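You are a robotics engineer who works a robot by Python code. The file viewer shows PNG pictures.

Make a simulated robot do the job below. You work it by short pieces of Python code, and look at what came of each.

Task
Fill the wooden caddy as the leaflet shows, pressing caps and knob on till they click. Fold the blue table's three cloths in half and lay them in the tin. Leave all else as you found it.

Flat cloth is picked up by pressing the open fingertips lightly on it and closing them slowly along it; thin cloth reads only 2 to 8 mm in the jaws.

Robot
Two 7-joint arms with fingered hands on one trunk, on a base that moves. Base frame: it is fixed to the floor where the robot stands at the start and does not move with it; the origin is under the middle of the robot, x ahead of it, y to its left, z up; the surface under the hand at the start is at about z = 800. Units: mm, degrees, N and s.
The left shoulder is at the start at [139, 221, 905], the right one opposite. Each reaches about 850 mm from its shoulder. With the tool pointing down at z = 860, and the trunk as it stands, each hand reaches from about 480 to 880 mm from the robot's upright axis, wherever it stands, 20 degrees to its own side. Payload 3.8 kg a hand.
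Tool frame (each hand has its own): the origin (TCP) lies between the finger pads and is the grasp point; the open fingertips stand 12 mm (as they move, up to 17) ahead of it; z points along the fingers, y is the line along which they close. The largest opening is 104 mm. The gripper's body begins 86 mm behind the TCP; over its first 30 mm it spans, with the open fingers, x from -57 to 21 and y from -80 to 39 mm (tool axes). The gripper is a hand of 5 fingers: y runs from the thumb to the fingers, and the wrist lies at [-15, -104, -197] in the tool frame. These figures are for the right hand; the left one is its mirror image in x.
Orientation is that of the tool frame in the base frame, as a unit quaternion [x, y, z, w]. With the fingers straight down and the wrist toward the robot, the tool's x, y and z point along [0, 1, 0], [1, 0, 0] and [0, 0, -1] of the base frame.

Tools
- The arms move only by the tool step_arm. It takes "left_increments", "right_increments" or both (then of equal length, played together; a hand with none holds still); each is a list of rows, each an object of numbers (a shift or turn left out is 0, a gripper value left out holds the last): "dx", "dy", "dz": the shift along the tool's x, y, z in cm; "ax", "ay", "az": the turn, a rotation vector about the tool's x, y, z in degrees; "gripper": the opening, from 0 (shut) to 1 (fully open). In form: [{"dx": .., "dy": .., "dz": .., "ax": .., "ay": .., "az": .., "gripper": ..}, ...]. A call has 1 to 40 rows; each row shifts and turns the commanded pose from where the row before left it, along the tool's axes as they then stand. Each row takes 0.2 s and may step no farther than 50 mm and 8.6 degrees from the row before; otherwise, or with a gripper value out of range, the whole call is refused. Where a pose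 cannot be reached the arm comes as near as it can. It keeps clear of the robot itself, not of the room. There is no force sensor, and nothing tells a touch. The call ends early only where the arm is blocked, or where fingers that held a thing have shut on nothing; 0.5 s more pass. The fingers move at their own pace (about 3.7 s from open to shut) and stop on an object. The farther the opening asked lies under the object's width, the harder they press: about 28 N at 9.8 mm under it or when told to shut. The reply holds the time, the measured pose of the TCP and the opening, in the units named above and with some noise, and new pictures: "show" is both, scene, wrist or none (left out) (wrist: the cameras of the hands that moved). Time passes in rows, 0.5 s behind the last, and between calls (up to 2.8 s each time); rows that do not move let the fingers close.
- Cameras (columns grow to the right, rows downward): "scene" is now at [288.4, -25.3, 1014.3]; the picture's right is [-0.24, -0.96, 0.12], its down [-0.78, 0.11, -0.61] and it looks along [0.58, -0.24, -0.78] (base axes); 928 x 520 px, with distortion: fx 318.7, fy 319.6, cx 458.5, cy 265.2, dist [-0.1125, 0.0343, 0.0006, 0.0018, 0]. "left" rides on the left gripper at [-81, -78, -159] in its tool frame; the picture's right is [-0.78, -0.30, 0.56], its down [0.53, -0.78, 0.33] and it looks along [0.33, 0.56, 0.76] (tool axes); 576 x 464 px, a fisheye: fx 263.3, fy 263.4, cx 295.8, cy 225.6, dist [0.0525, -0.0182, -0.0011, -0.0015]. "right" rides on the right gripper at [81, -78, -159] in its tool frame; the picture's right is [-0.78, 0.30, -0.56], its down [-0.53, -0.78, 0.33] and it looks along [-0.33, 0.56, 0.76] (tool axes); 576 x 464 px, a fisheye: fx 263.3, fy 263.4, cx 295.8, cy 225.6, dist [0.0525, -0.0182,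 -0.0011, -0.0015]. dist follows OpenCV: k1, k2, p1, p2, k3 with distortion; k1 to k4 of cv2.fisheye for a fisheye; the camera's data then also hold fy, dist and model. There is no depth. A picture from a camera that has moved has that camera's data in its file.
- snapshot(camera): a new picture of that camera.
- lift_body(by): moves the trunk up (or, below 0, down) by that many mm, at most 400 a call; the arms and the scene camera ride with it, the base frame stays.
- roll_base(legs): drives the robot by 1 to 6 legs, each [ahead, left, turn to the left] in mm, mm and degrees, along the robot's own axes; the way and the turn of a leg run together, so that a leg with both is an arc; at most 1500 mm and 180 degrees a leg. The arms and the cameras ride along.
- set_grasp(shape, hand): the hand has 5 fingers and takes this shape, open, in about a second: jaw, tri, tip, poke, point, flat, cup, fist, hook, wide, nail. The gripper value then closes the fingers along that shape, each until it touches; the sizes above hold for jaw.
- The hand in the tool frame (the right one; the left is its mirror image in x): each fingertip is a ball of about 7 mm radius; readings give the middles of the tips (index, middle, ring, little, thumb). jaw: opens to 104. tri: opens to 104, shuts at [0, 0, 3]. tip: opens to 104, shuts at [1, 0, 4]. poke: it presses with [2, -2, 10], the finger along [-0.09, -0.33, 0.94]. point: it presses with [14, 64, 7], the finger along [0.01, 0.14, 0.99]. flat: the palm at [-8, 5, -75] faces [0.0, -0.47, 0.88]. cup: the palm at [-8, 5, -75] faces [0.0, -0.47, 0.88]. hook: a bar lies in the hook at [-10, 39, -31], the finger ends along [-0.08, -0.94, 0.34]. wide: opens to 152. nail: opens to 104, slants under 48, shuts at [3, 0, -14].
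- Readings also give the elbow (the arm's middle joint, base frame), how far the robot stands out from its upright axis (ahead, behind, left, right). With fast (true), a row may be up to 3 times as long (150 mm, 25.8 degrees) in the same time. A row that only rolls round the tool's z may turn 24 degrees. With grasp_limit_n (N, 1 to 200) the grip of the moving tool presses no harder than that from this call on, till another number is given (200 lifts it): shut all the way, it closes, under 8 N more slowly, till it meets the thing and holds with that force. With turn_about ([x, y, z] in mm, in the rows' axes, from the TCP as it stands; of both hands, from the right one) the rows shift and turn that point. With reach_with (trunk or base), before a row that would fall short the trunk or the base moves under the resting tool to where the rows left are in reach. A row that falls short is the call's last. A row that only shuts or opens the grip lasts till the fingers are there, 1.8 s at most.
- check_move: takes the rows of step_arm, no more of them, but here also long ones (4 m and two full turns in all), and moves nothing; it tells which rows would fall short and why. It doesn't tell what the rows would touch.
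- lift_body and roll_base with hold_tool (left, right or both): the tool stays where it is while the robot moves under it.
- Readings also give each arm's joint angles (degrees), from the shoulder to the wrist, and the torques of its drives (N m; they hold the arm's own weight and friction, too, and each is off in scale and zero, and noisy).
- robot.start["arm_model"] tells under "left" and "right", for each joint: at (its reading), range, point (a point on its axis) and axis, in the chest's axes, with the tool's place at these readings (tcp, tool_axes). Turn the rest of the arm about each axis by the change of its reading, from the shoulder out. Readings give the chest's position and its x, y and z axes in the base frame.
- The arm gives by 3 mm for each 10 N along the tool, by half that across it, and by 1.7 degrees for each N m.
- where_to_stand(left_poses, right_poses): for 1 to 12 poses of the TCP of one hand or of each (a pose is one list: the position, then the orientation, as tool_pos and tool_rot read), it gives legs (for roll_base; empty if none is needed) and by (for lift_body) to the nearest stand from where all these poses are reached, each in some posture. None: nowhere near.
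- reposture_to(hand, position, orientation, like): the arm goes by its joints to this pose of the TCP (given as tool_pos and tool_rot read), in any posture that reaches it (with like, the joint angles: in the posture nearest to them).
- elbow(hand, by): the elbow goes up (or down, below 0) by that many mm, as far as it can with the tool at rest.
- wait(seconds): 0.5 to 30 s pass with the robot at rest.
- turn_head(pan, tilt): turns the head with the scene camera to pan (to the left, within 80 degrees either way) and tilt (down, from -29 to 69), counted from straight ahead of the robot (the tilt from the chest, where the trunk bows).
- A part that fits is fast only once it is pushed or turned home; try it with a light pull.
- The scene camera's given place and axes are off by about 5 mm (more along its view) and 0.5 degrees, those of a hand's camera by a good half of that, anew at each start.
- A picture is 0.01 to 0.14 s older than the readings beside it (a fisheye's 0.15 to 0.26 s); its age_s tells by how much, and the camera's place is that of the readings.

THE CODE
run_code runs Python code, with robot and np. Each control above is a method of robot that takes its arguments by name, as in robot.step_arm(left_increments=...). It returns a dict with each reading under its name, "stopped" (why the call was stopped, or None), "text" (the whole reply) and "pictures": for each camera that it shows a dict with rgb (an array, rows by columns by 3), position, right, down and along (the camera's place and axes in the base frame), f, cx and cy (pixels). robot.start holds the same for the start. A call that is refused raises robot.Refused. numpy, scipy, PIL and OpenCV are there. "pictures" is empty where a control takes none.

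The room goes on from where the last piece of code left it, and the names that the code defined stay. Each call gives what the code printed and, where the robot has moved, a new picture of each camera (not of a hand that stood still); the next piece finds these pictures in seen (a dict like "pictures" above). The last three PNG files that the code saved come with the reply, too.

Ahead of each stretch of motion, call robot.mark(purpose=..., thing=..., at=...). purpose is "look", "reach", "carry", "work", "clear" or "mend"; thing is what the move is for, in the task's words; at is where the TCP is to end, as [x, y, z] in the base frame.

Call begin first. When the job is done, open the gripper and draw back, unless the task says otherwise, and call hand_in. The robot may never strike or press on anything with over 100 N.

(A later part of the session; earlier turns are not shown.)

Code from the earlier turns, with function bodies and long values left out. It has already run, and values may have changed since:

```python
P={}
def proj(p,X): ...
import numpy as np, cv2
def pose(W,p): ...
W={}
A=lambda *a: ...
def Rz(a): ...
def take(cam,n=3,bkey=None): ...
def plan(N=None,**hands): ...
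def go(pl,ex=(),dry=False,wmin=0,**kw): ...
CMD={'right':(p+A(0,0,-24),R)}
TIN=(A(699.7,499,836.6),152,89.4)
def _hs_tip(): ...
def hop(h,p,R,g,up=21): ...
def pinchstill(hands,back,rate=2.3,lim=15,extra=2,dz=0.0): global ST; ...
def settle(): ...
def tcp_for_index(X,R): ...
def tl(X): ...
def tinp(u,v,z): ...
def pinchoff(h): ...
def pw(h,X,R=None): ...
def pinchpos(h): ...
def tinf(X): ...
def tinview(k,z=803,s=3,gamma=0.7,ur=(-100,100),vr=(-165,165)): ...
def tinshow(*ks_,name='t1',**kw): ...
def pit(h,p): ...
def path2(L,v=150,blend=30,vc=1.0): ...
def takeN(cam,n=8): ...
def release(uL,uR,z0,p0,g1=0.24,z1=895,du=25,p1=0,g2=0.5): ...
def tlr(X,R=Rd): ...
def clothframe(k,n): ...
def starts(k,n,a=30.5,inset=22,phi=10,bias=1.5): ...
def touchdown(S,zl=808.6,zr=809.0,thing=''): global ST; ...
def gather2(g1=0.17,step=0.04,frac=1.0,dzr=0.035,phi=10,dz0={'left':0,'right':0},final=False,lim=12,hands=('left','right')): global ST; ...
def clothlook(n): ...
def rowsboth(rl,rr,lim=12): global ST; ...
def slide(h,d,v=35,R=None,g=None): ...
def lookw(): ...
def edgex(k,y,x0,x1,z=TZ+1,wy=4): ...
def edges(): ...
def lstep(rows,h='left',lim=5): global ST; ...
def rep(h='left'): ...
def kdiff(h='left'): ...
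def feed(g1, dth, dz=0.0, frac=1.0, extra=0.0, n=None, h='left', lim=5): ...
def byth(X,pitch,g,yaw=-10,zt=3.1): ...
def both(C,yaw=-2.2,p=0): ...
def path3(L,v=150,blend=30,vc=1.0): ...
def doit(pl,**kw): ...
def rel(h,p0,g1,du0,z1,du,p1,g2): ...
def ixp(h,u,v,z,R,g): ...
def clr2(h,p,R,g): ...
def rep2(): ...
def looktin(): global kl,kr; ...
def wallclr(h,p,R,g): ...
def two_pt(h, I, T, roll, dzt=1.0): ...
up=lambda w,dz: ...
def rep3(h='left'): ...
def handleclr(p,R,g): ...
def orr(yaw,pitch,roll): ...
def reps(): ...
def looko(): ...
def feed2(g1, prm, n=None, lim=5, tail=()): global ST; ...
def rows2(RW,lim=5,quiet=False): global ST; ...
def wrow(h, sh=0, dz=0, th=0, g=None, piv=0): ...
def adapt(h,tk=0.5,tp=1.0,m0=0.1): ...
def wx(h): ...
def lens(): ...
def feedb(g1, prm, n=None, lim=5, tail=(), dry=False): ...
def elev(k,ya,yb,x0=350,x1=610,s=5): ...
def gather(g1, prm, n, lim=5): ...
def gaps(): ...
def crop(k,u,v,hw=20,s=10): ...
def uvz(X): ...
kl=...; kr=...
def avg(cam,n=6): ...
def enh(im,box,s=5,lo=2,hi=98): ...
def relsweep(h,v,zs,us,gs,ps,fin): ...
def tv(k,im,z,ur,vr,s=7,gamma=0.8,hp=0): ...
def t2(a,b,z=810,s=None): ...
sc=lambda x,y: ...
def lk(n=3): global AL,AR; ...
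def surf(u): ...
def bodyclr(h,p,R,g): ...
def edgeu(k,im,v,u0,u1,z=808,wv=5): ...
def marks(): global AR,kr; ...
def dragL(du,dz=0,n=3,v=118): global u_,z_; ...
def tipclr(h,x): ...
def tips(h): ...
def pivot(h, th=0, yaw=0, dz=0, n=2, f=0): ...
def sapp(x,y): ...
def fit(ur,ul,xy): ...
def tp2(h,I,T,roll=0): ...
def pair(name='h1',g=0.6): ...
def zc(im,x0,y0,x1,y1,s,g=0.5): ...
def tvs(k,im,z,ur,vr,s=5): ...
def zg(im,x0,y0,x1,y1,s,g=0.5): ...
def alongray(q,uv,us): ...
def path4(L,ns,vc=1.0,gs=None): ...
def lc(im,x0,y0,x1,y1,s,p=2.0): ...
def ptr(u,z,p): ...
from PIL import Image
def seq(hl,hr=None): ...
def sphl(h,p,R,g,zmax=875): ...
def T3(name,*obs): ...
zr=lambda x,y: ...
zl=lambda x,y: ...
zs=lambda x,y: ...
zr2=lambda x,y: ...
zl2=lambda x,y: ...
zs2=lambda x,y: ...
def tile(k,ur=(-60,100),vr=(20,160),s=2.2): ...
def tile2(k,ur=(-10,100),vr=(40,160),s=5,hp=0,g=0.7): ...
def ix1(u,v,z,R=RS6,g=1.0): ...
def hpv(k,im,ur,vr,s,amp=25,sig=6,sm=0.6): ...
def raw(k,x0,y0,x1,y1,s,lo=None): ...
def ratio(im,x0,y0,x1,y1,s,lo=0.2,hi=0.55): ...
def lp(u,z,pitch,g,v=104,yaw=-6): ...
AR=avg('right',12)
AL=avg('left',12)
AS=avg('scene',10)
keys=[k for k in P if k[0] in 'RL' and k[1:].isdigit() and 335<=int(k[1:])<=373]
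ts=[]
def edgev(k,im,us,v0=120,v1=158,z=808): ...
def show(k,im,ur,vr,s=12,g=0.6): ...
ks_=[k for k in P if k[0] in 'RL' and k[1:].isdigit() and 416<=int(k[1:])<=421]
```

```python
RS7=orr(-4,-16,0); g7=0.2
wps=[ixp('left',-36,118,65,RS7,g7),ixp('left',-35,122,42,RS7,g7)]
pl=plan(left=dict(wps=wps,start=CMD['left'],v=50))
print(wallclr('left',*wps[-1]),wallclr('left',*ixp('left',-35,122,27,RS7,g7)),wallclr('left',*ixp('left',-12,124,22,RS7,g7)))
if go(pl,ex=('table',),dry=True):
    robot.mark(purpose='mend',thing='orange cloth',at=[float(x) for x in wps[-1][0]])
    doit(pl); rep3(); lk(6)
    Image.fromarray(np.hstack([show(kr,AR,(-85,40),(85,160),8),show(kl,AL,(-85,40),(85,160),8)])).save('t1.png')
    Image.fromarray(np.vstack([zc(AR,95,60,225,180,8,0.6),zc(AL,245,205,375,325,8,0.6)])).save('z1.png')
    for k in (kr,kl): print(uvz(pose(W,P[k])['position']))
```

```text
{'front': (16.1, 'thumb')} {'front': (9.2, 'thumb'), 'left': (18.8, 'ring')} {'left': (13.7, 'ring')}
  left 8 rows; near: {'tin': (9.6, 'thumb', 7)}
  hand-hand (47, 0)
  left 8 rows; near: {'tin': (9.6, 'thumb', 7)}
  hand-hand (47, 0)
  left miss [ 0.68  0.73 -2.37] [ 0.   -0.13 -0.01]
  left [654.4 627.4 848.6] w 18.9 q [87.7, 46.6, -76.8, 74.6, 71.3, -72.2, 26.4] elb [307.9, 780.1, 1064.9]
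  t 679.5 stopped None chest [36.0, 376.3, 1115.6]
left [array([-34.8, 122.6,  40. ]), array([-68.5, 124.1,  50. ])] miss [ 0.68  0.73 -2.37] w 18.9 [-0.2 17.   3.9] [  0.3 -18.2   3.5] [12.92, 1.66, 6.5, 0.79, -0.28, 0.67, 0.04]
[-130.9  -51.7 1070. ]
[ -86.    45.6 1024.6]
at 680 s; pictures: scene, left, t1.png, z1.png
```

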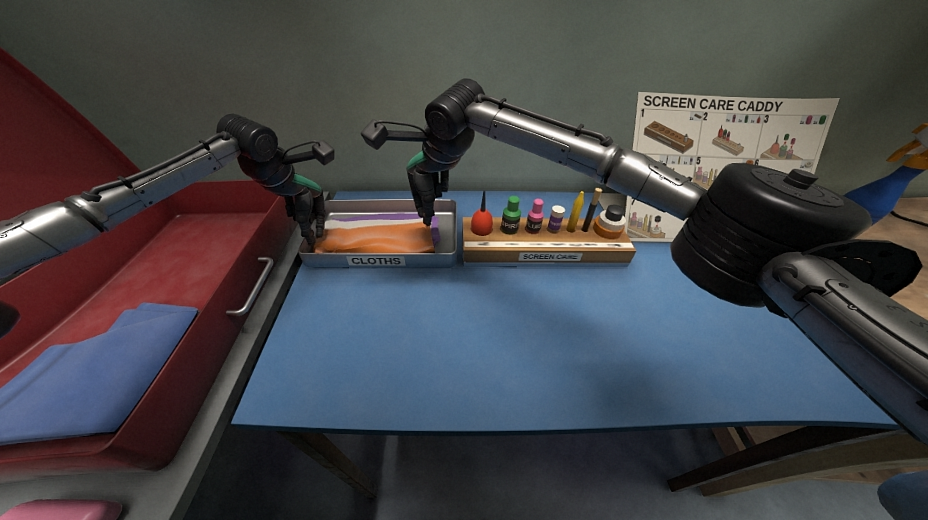

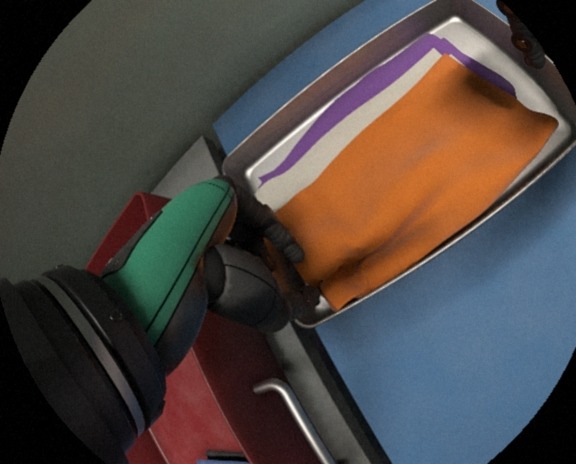

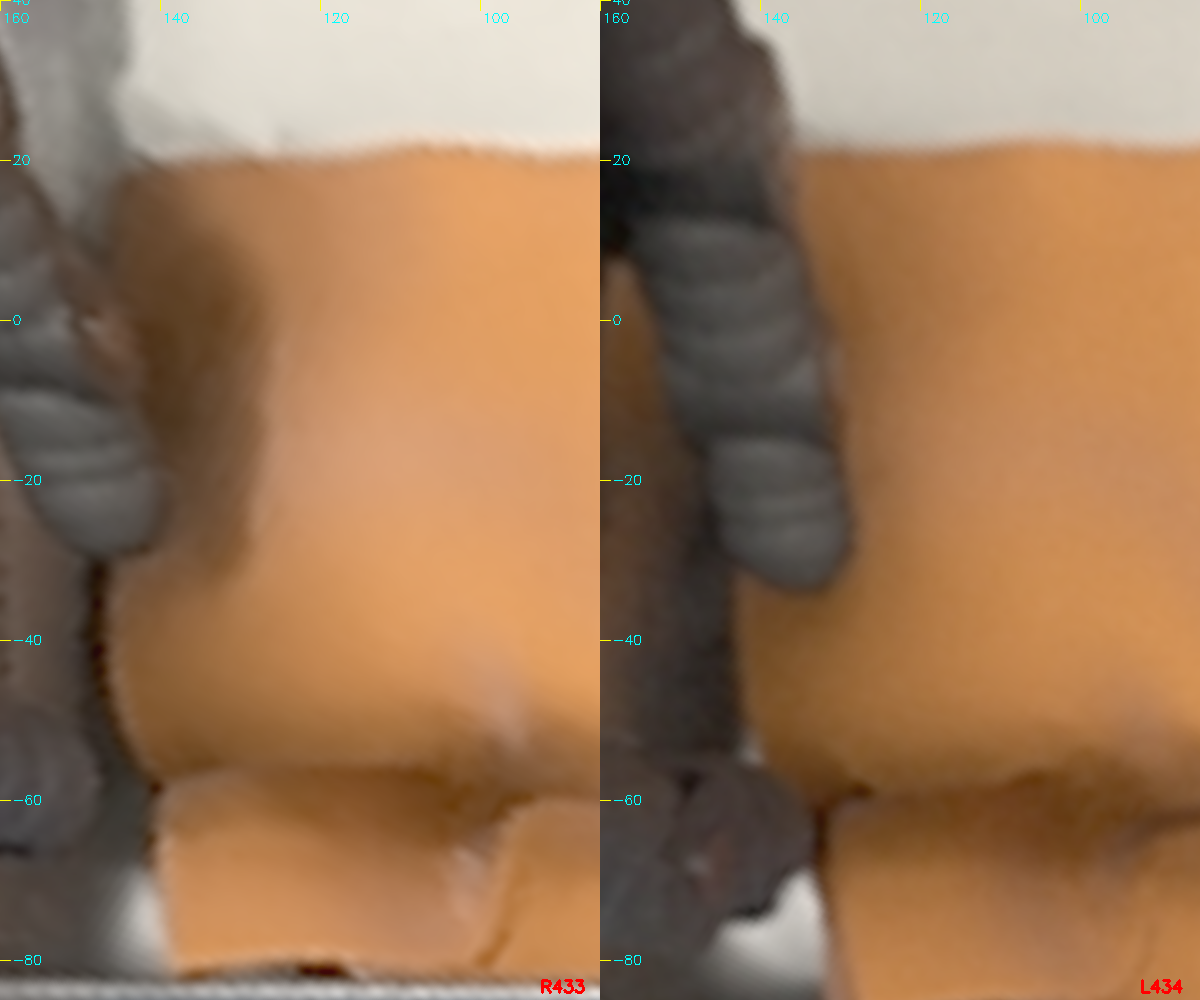

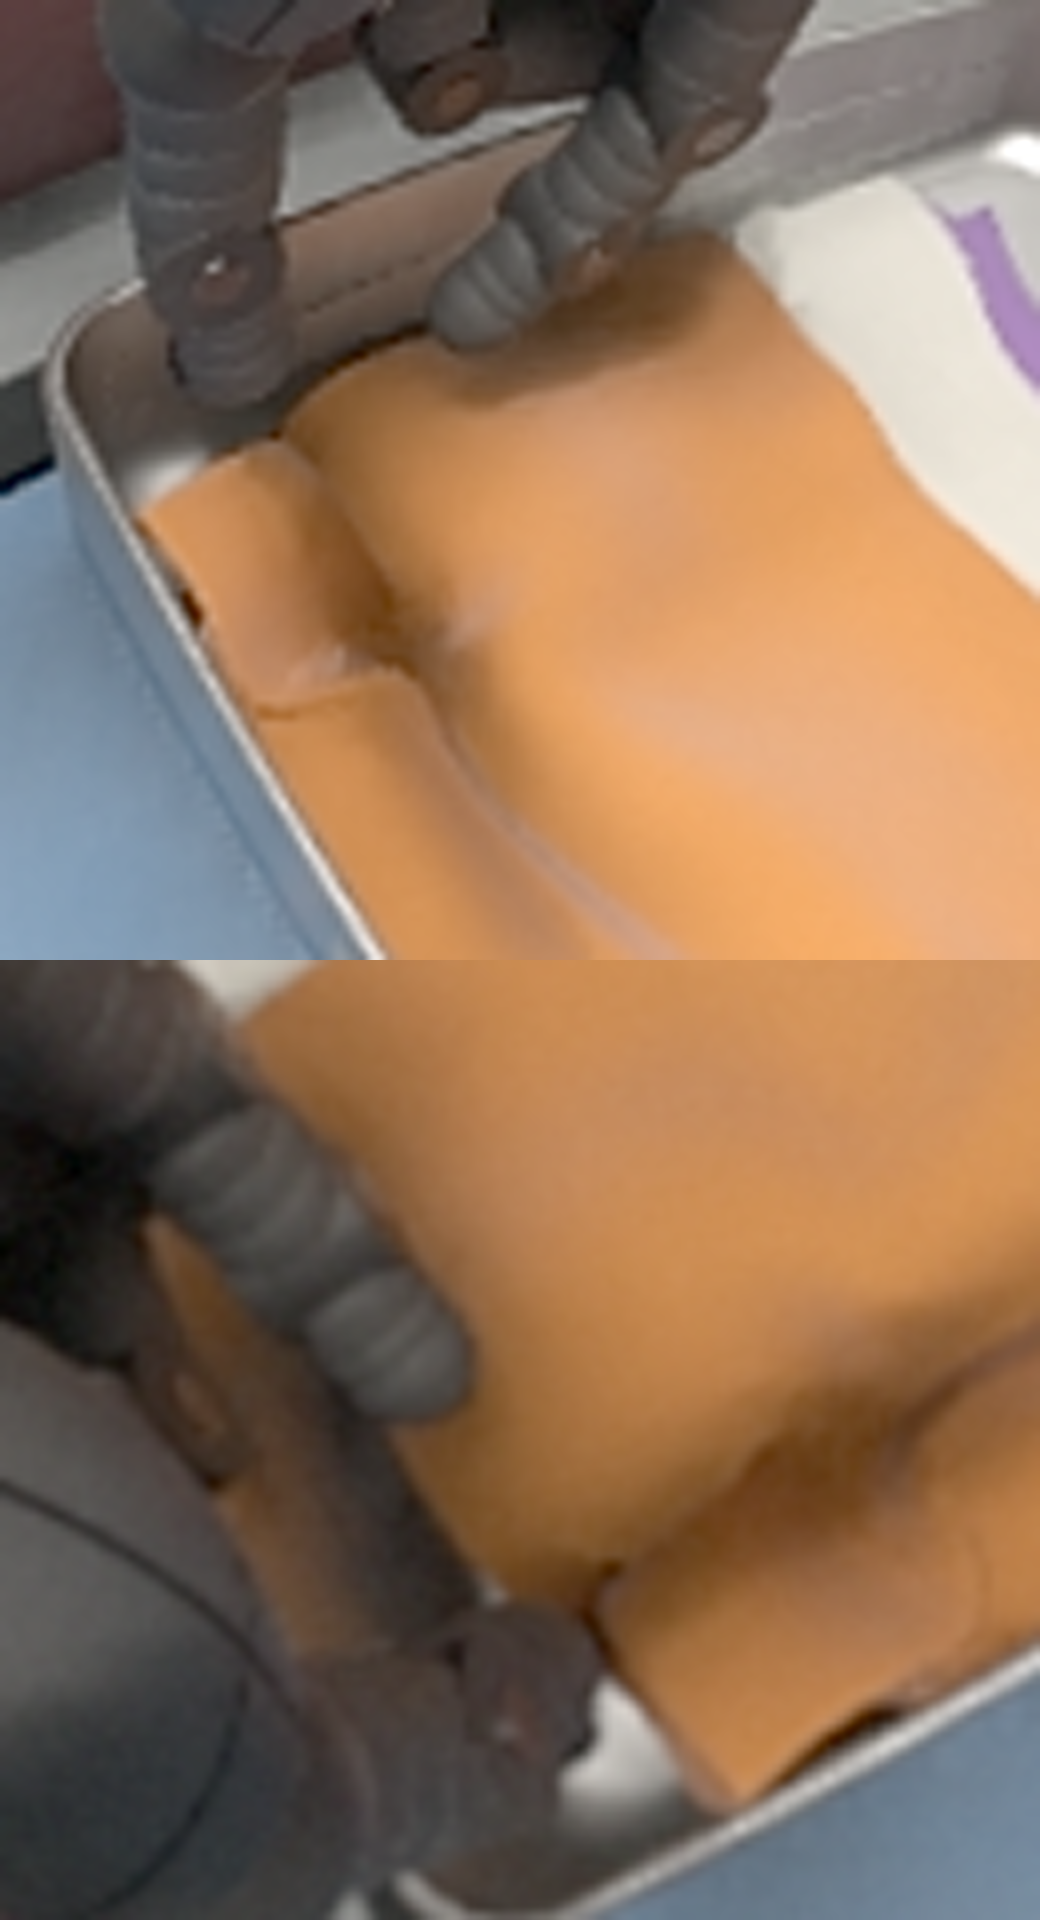

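```python
Lz=[(-37,119,38),(-39,116,33.5),(-39.5,115,30.5),(-38.5,115,30),(-35,115,30),(-31,115,29.6),(-28,115,29.2),(-27,115,29)]
hl=[ixp('left',u,v,z,RS7,g7) for u,v,z in Lz]
print([wallclr('left',*q) for q in hl])
pl=seq(hl)
if go(pl,ex=('table',),dry=True):
    robot.mark(purpose='mend',thing='orange cloth',at=[float(x) for x in hl[-1][0]])
    doit(pl); rep3(); lk(6)
    Image.fromarray(np.hstack([show(kr,AR,(-85,65),(85,160),8),show(kl,AL,(-85,65),(85,160),8)])).save('t1.png')
    Image.fromarray(np.vstack([zc(AR,95,60,225,180,8,0.6),zc(AL,245,205,375,325,8,0.6)])).save('z1.png')
```

```text
[{'front': (12.0, 'thumb')}, {'front': (7.9, 'thumb')}, {'front': (6.3, 'thumb')}, {'front': (7.1, 'thumb')}, {'front': (10.5, 'thumb')}, {'front': (14.0, 'thumb')}, {'front': (16.6, 'thumb')}, {'front': (17.4, 'thumb')}]
  left 8 rows; near: {'tin': (3.4, 'thumb', 3)}
  hand-hand (77, 1)
  left 8 rows; near: {'tin': (3.4, 'thumb', 3)}
  hand-hand (77, 1)
  left miss [ 1.25  0.23 -2.27] [-0.16 -0.12  0.01]
  left [662.7 619.6 835.7] w 18.9 q [86.8, 44.0, -76.8, 71.4, 70.5, -70.9, 26.0] elb [315.0, 768.9, 1059.9]
  t 681.4 stopped None chest [36.0, 376.3, 1115.6]
left [array([-26.2, 115.1,  27.1]), array([-59.9, 116.6,  37.1])] miss [ 1.25  0.23 -2.27] w 18.9 [-0.2 17.   3.9] [  0.3 -18.2   3.5] [12.98, 2.84, 6.07, 1.23, -0.23, 0.66, 0.06]
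at 682 s; pictures: scene, left, t1.png, z1.png
```

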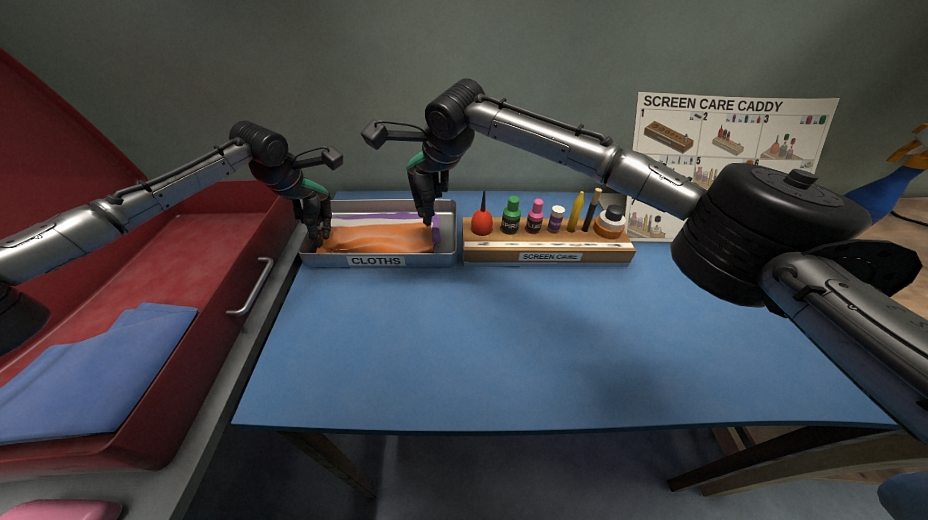

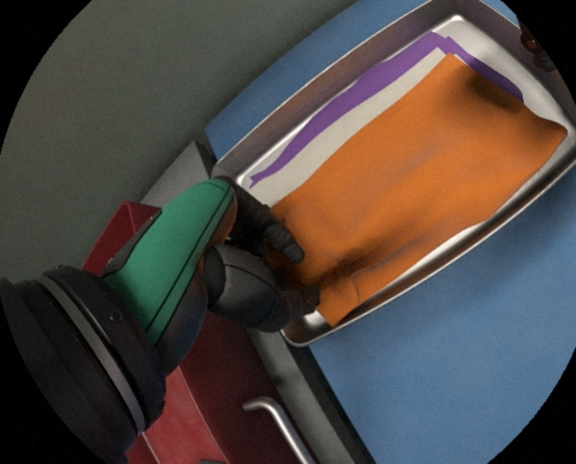

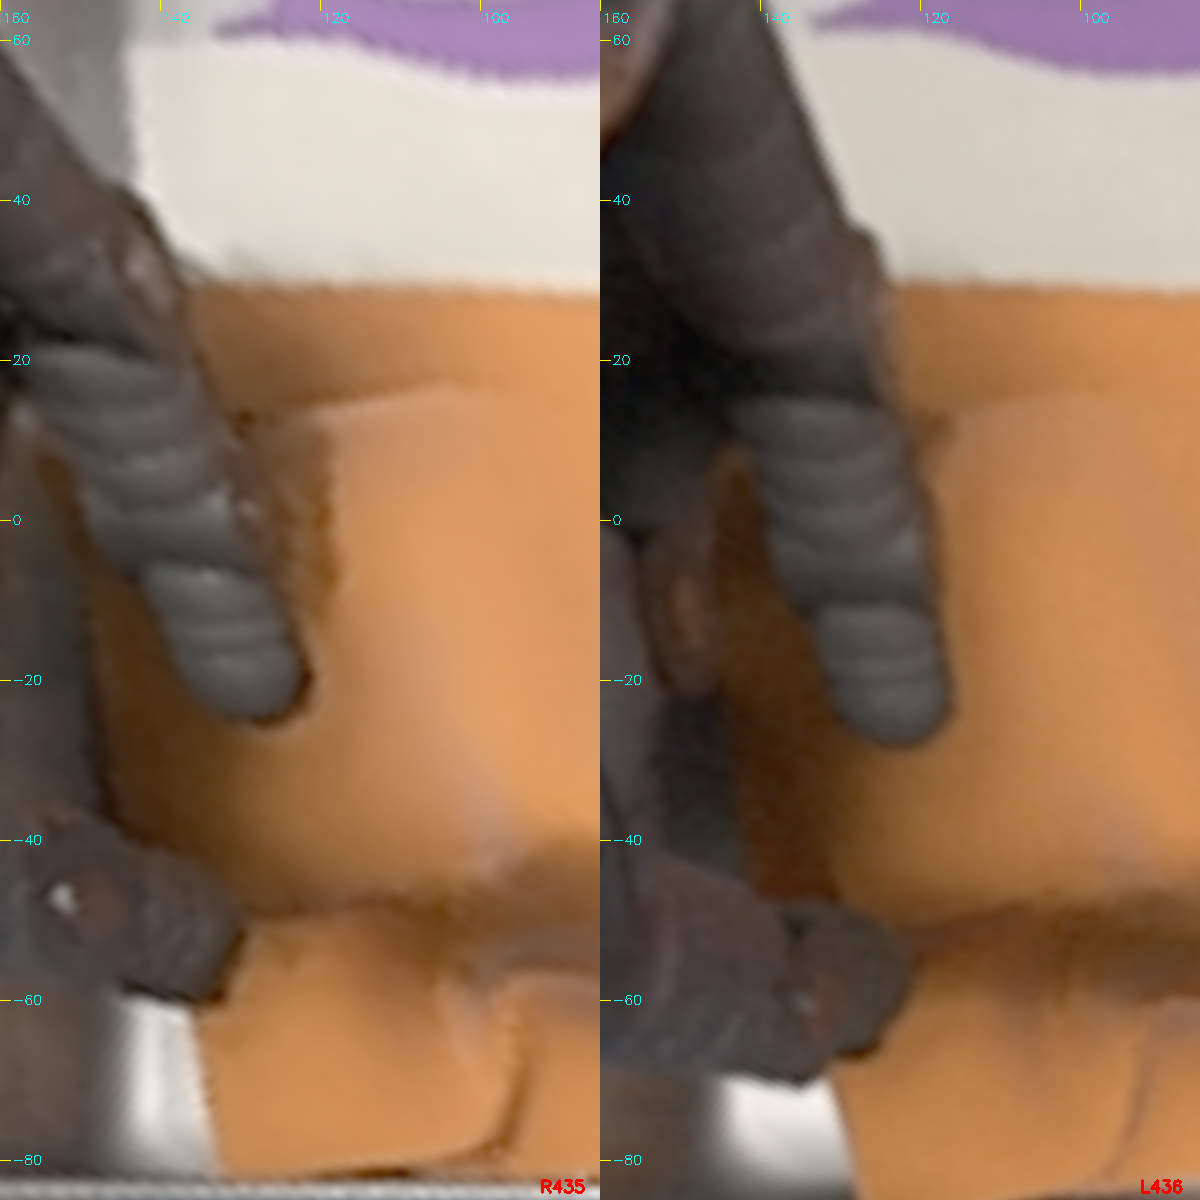

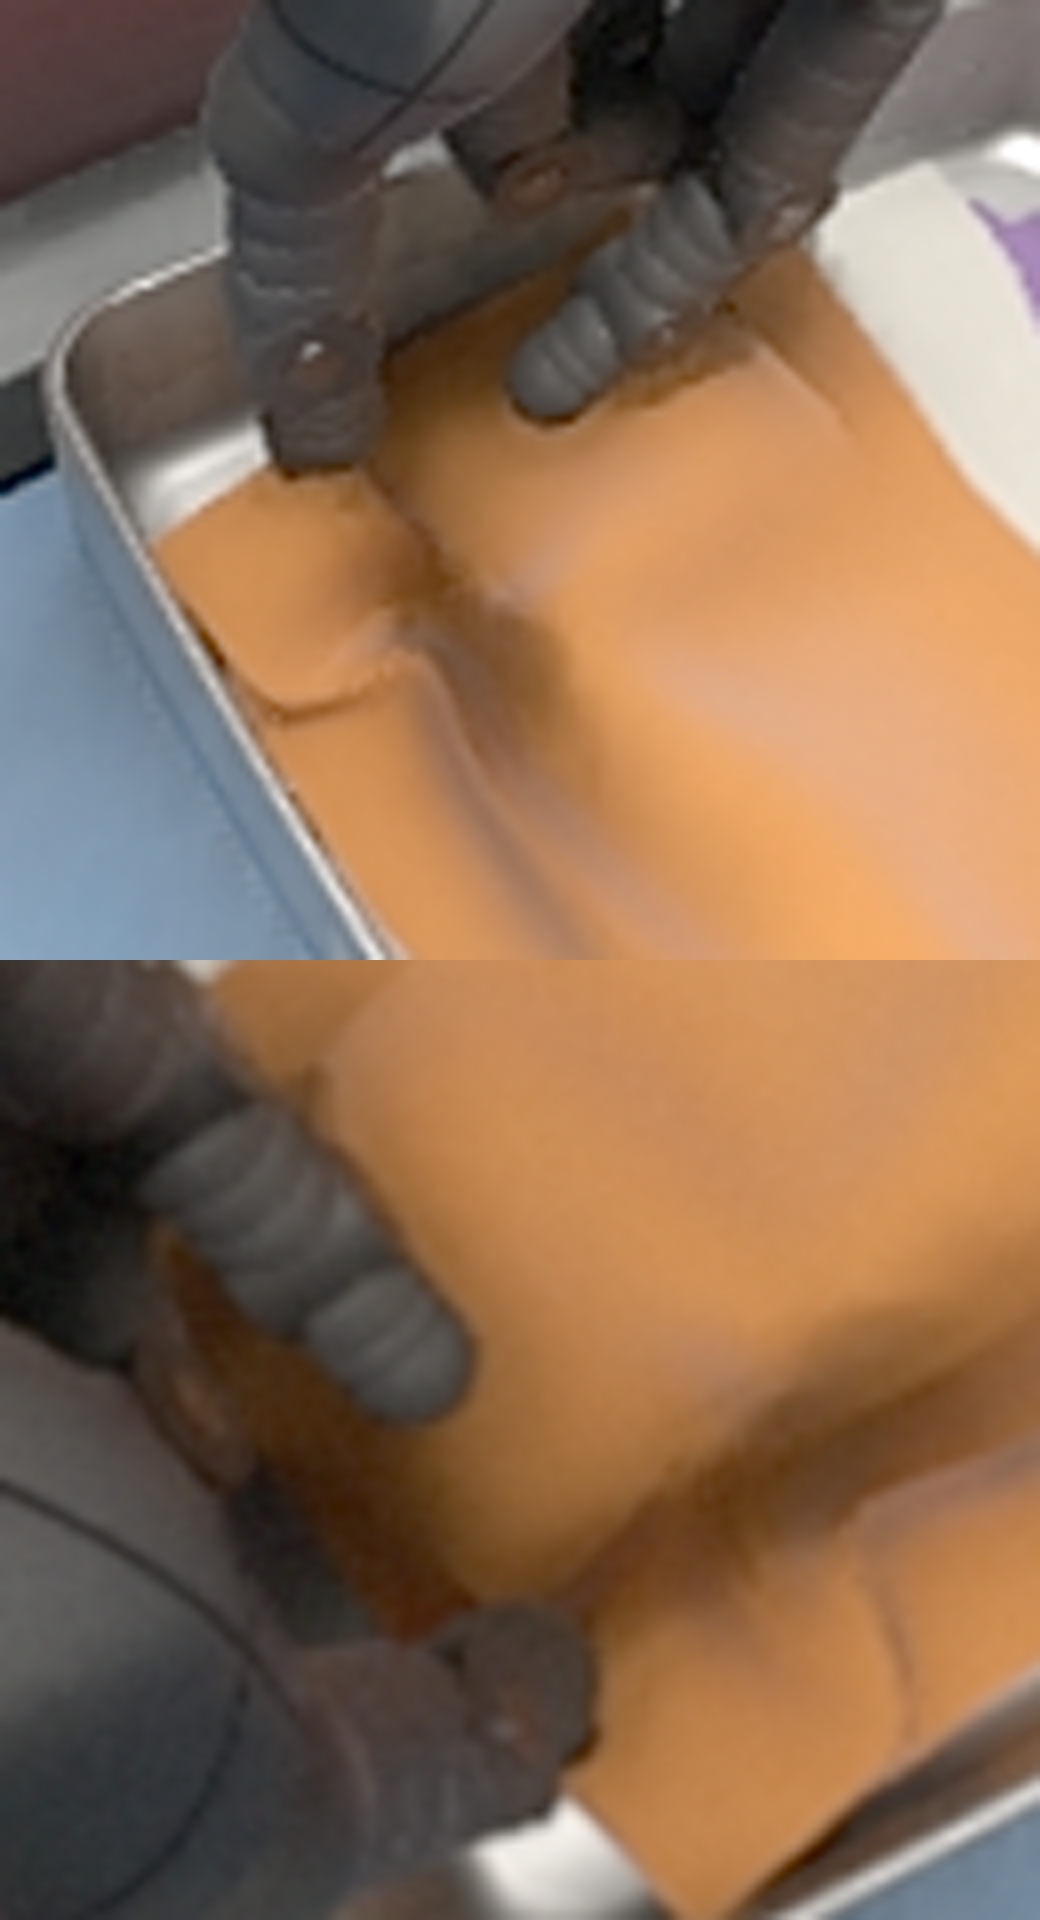

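```python
Lz=[(-26.5,115,30.5),(-24,115,31),(-21,115,31),(-18,115,30.8),(-15.5,115,30.5),(-15,115,30.4)]
hl=[ixp('left',u,v,z,RS7,g7) for u,v,z in Lz]
pl=seq(hl)
if go(pl,ex=('table',),dry=True):
    robot.mark(purpose='mend',thing='orange cloth',at=[float(x) for x in hl[-1][0]])
    doit(pl); rep3(); lk(6)
    Image.fromarray(np.hstack([show(kr,AR,(-85,85),(85,160),7),show(kl,AL,(-85,85),(85,160),7)])).save('t2.png')
    Image.fromarray(np.vstack([tv(k,im,808,(-85,90),(-145,160),3.5) for k,im in((kr,AR),(kl,AL))])).save('t1.png')
    Image.fromarray(np.vstack([zc(AR,105,50,235,170,8,0.6),zc(AL,225,185,355,305,8,0.6)])).save('z1.png')
```

```text
left 6 rows; near: {'tin': (13.2, 'thumb', 0)}
  hand-hand (83, 0)
  left 6 rows; near: {'tin': (13.2, 'thumb', 0)}
  hand-hand (83, 0)
  left miss [ 0.86  0.39 -2.27] [-0.15  0.04  0.01]
  left [674.3 619.3 837.1] w 19.6 q [87.3, 41.5, -76.5, 67.1, 70.7, -70.9, 24.0] elb [322.9, 759.0, 1059.9]
  t 682.9 stopped None chest [36.1, 376.3, 1115.6]
left [array([-14.5, 115.4,  28.1]), array([-48.3, 116.8,  38.6])] miss [ 0.86  0.39 -2.27] w 19.6 [ 0.  17.2  4.2] [  0.3 -18.2   3.5] [14.04, 1.96, 6.19, 1.16, -0.21, 0.57, 0.02]
at 683 s; pictures: scene, left, t2.png, t1.png, z1.png
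```

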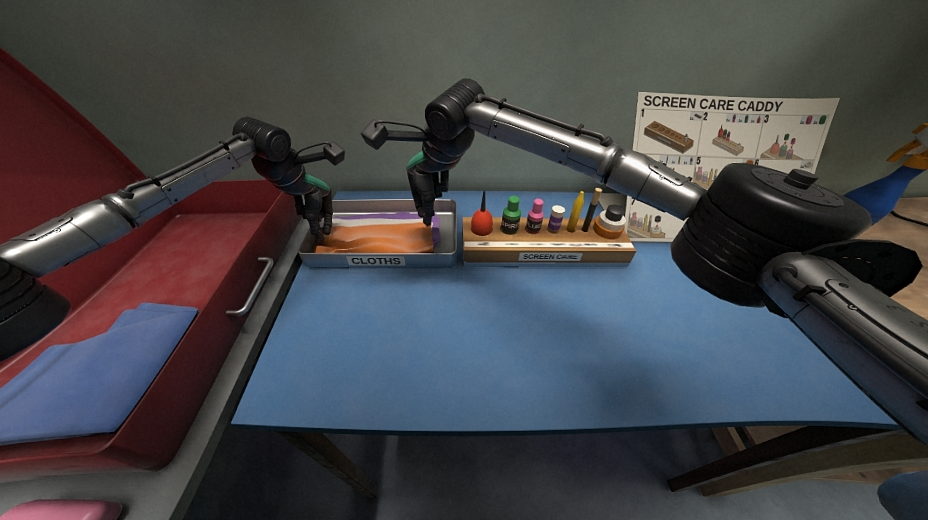

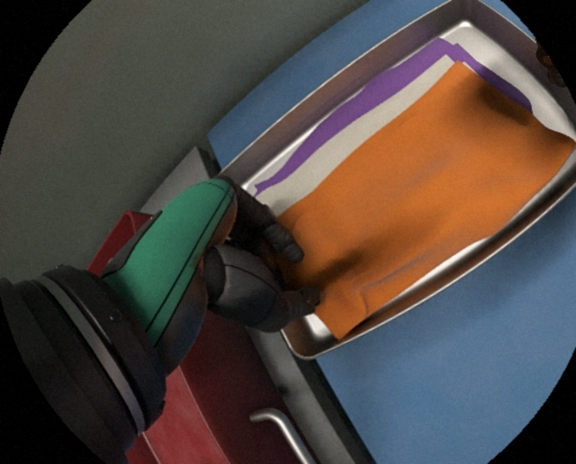

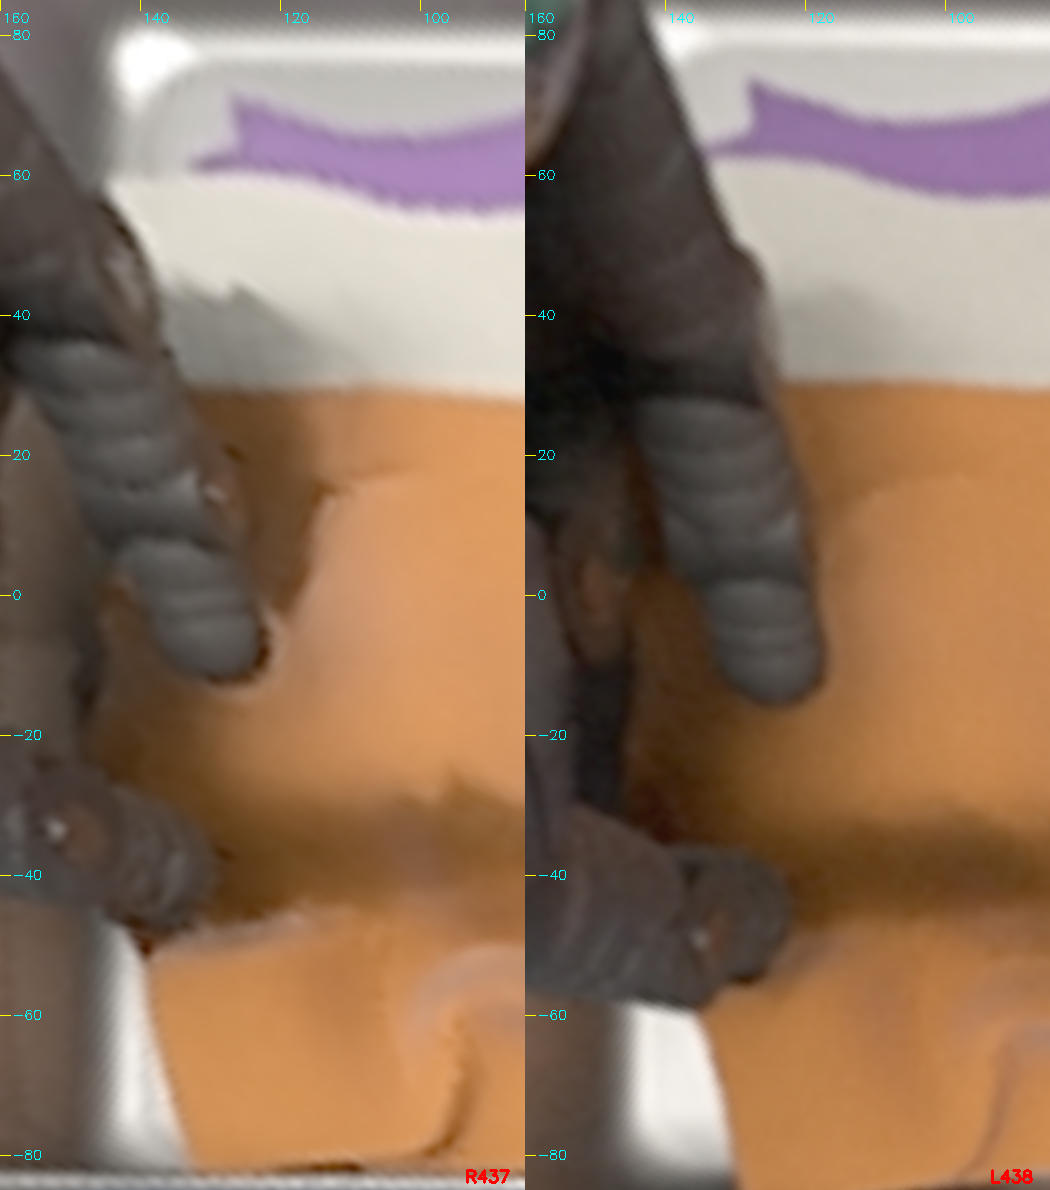

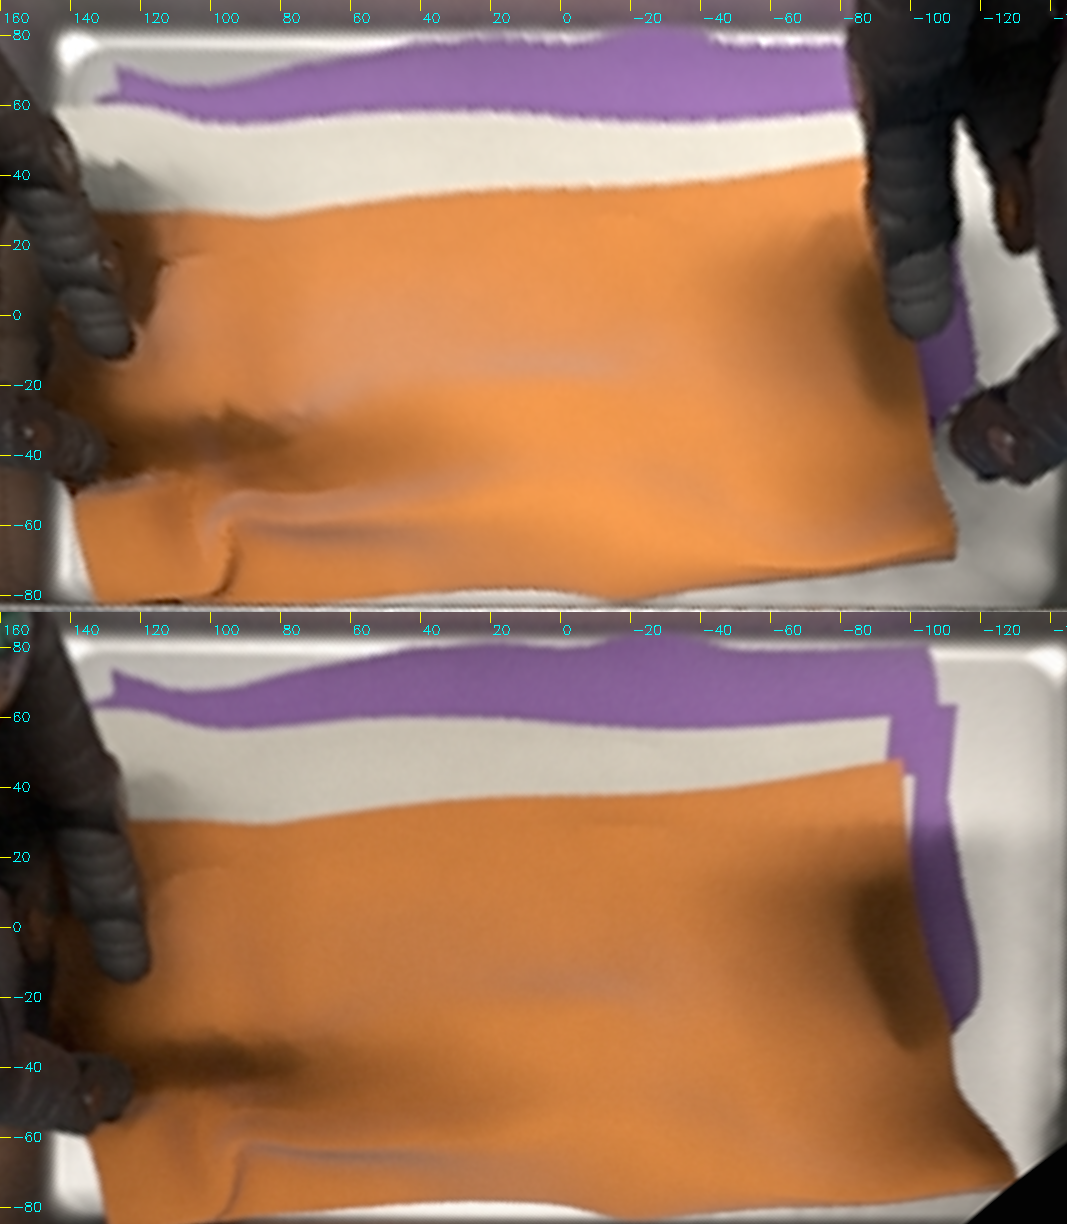

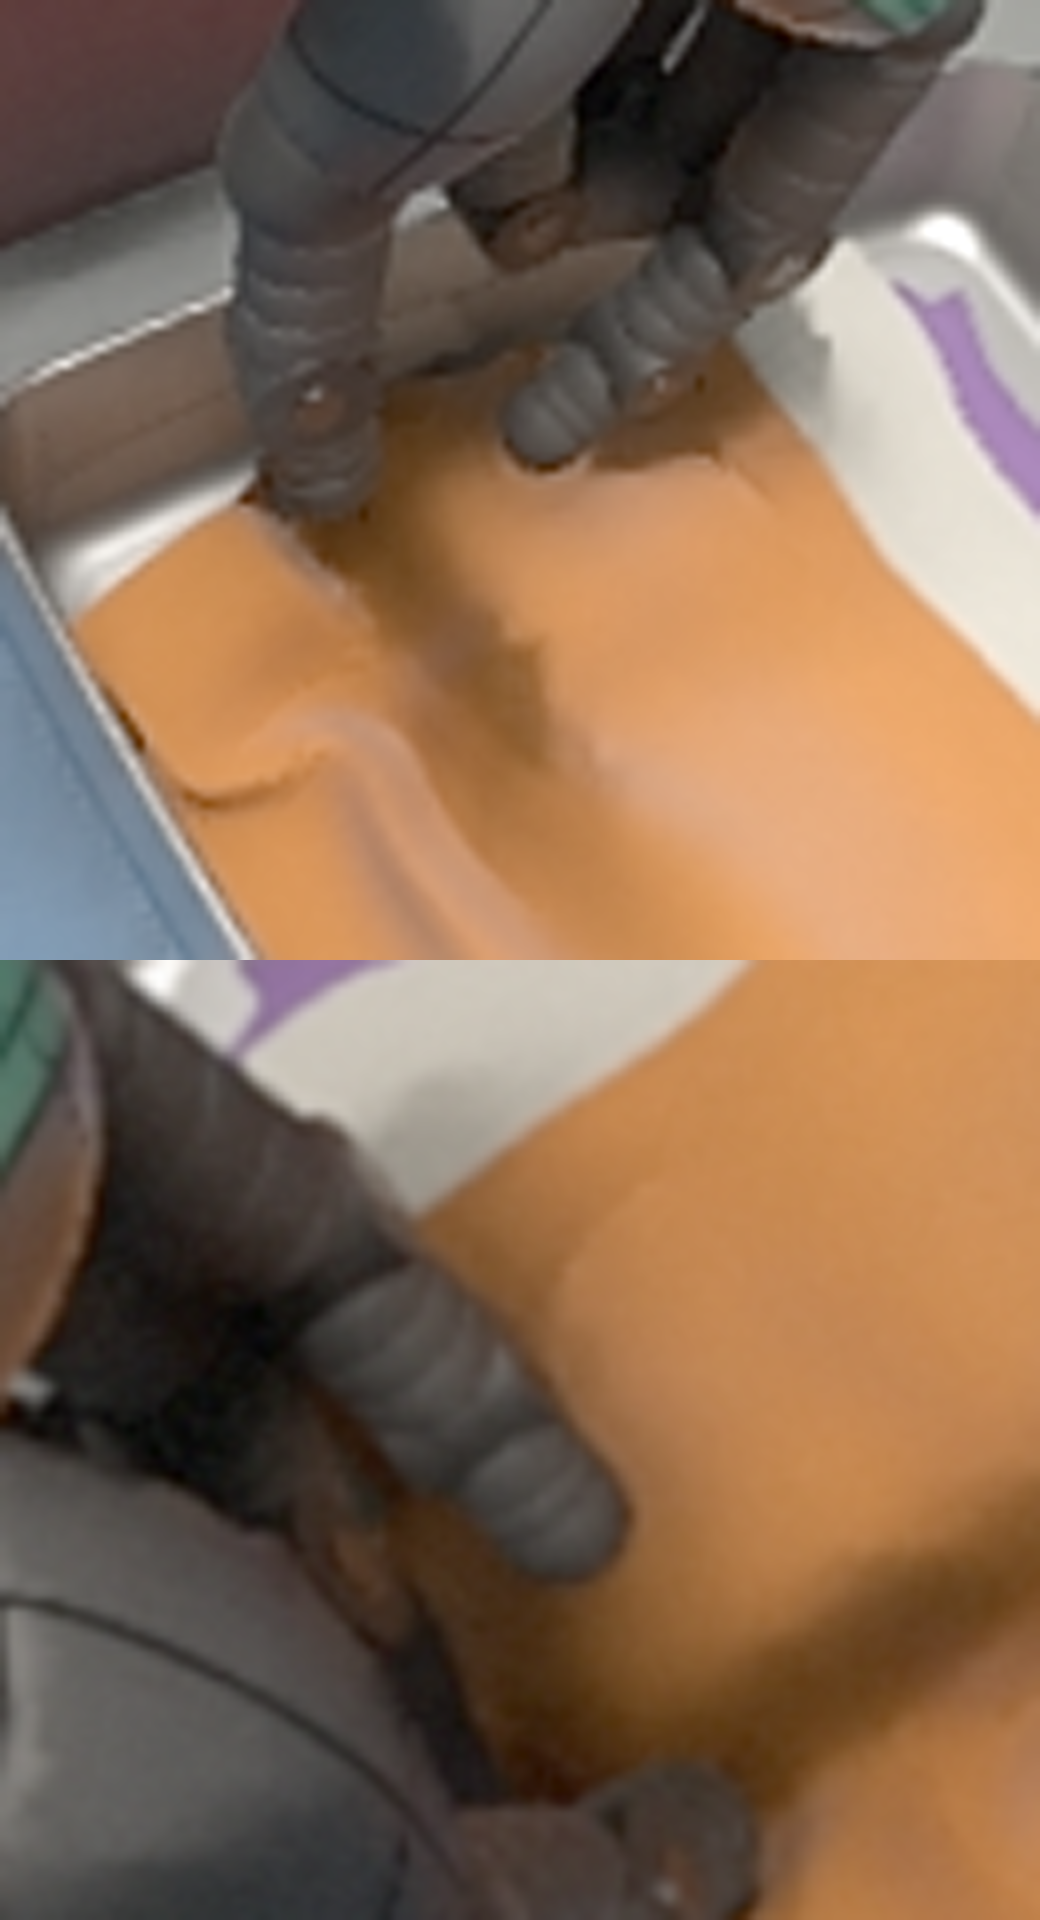

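```python
wps=[ixp('left',-15,115,48,RS7,g7),ixp('left',-22,120,85,orr(-6,-8,0),0.25),ixp('left',-32,128,125,orr(-8,2,0),0.4)]
pl=plan(left=dict(wps=wps,start=CMD['left'],v=60))
if go(pl,ex=('table',),dry=True):
    robot.mark(purpose='clear',thing='orange cloth',at=[float(x) for x in wps[-1][0]])
    doit(pl); rep3(); lk(8)
    Image.fromarray(np.hstack([show(kr,AR,(-85,85),(85,160),7),show(kl,AL,(-85,85),(85,160),7)])).save('t2.png')
    Image.fromarray(np.vstack([tv(k,im,808,(-85,90),(-145,160),3.5) for k,im in((kr,AR),(kl,AL))])).save('t1.png')
    AS=avg('scene',4); Image.fromarray(zc(AS,280,170,460,280,6,0.6)).save('s1.png')
```

```text
left 11 rows; near: {'tin': (16.6, 'thumb', 0)}
  hand-hand (67, 5)
  left 11 rows; near: {'tin': (16.6, 'thumb', 0)}
  hand-hand (67, 5)
  left miss [ 0.57  0.39 -2.41] [0.3  0.03 0.14]
  left [644.9 635.8 925.9] w 39.5 q [89.1, 61.5, -73.0, 96.4, 65.6, -63.2, 31.5] elb [256.0, 831.9, 1082.0]
  t 685.4 stopped None chest [36.4, 376.3, 1113.8]
left [array([-31.4, 128.6, 123.1]), array([-87. , 134.5, 121.3])] miss [ 0.57  0.39 -2.41] w 39.5 [ 0.1 27.7  3.5] [  0.5 -28.2   3.5] [11.15, 2.4, 7.46, 0.43, -0.3, 0.86, 0.02]
at 685 s; pictures: scene, left, t2.png, t1.png, s1.png
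```

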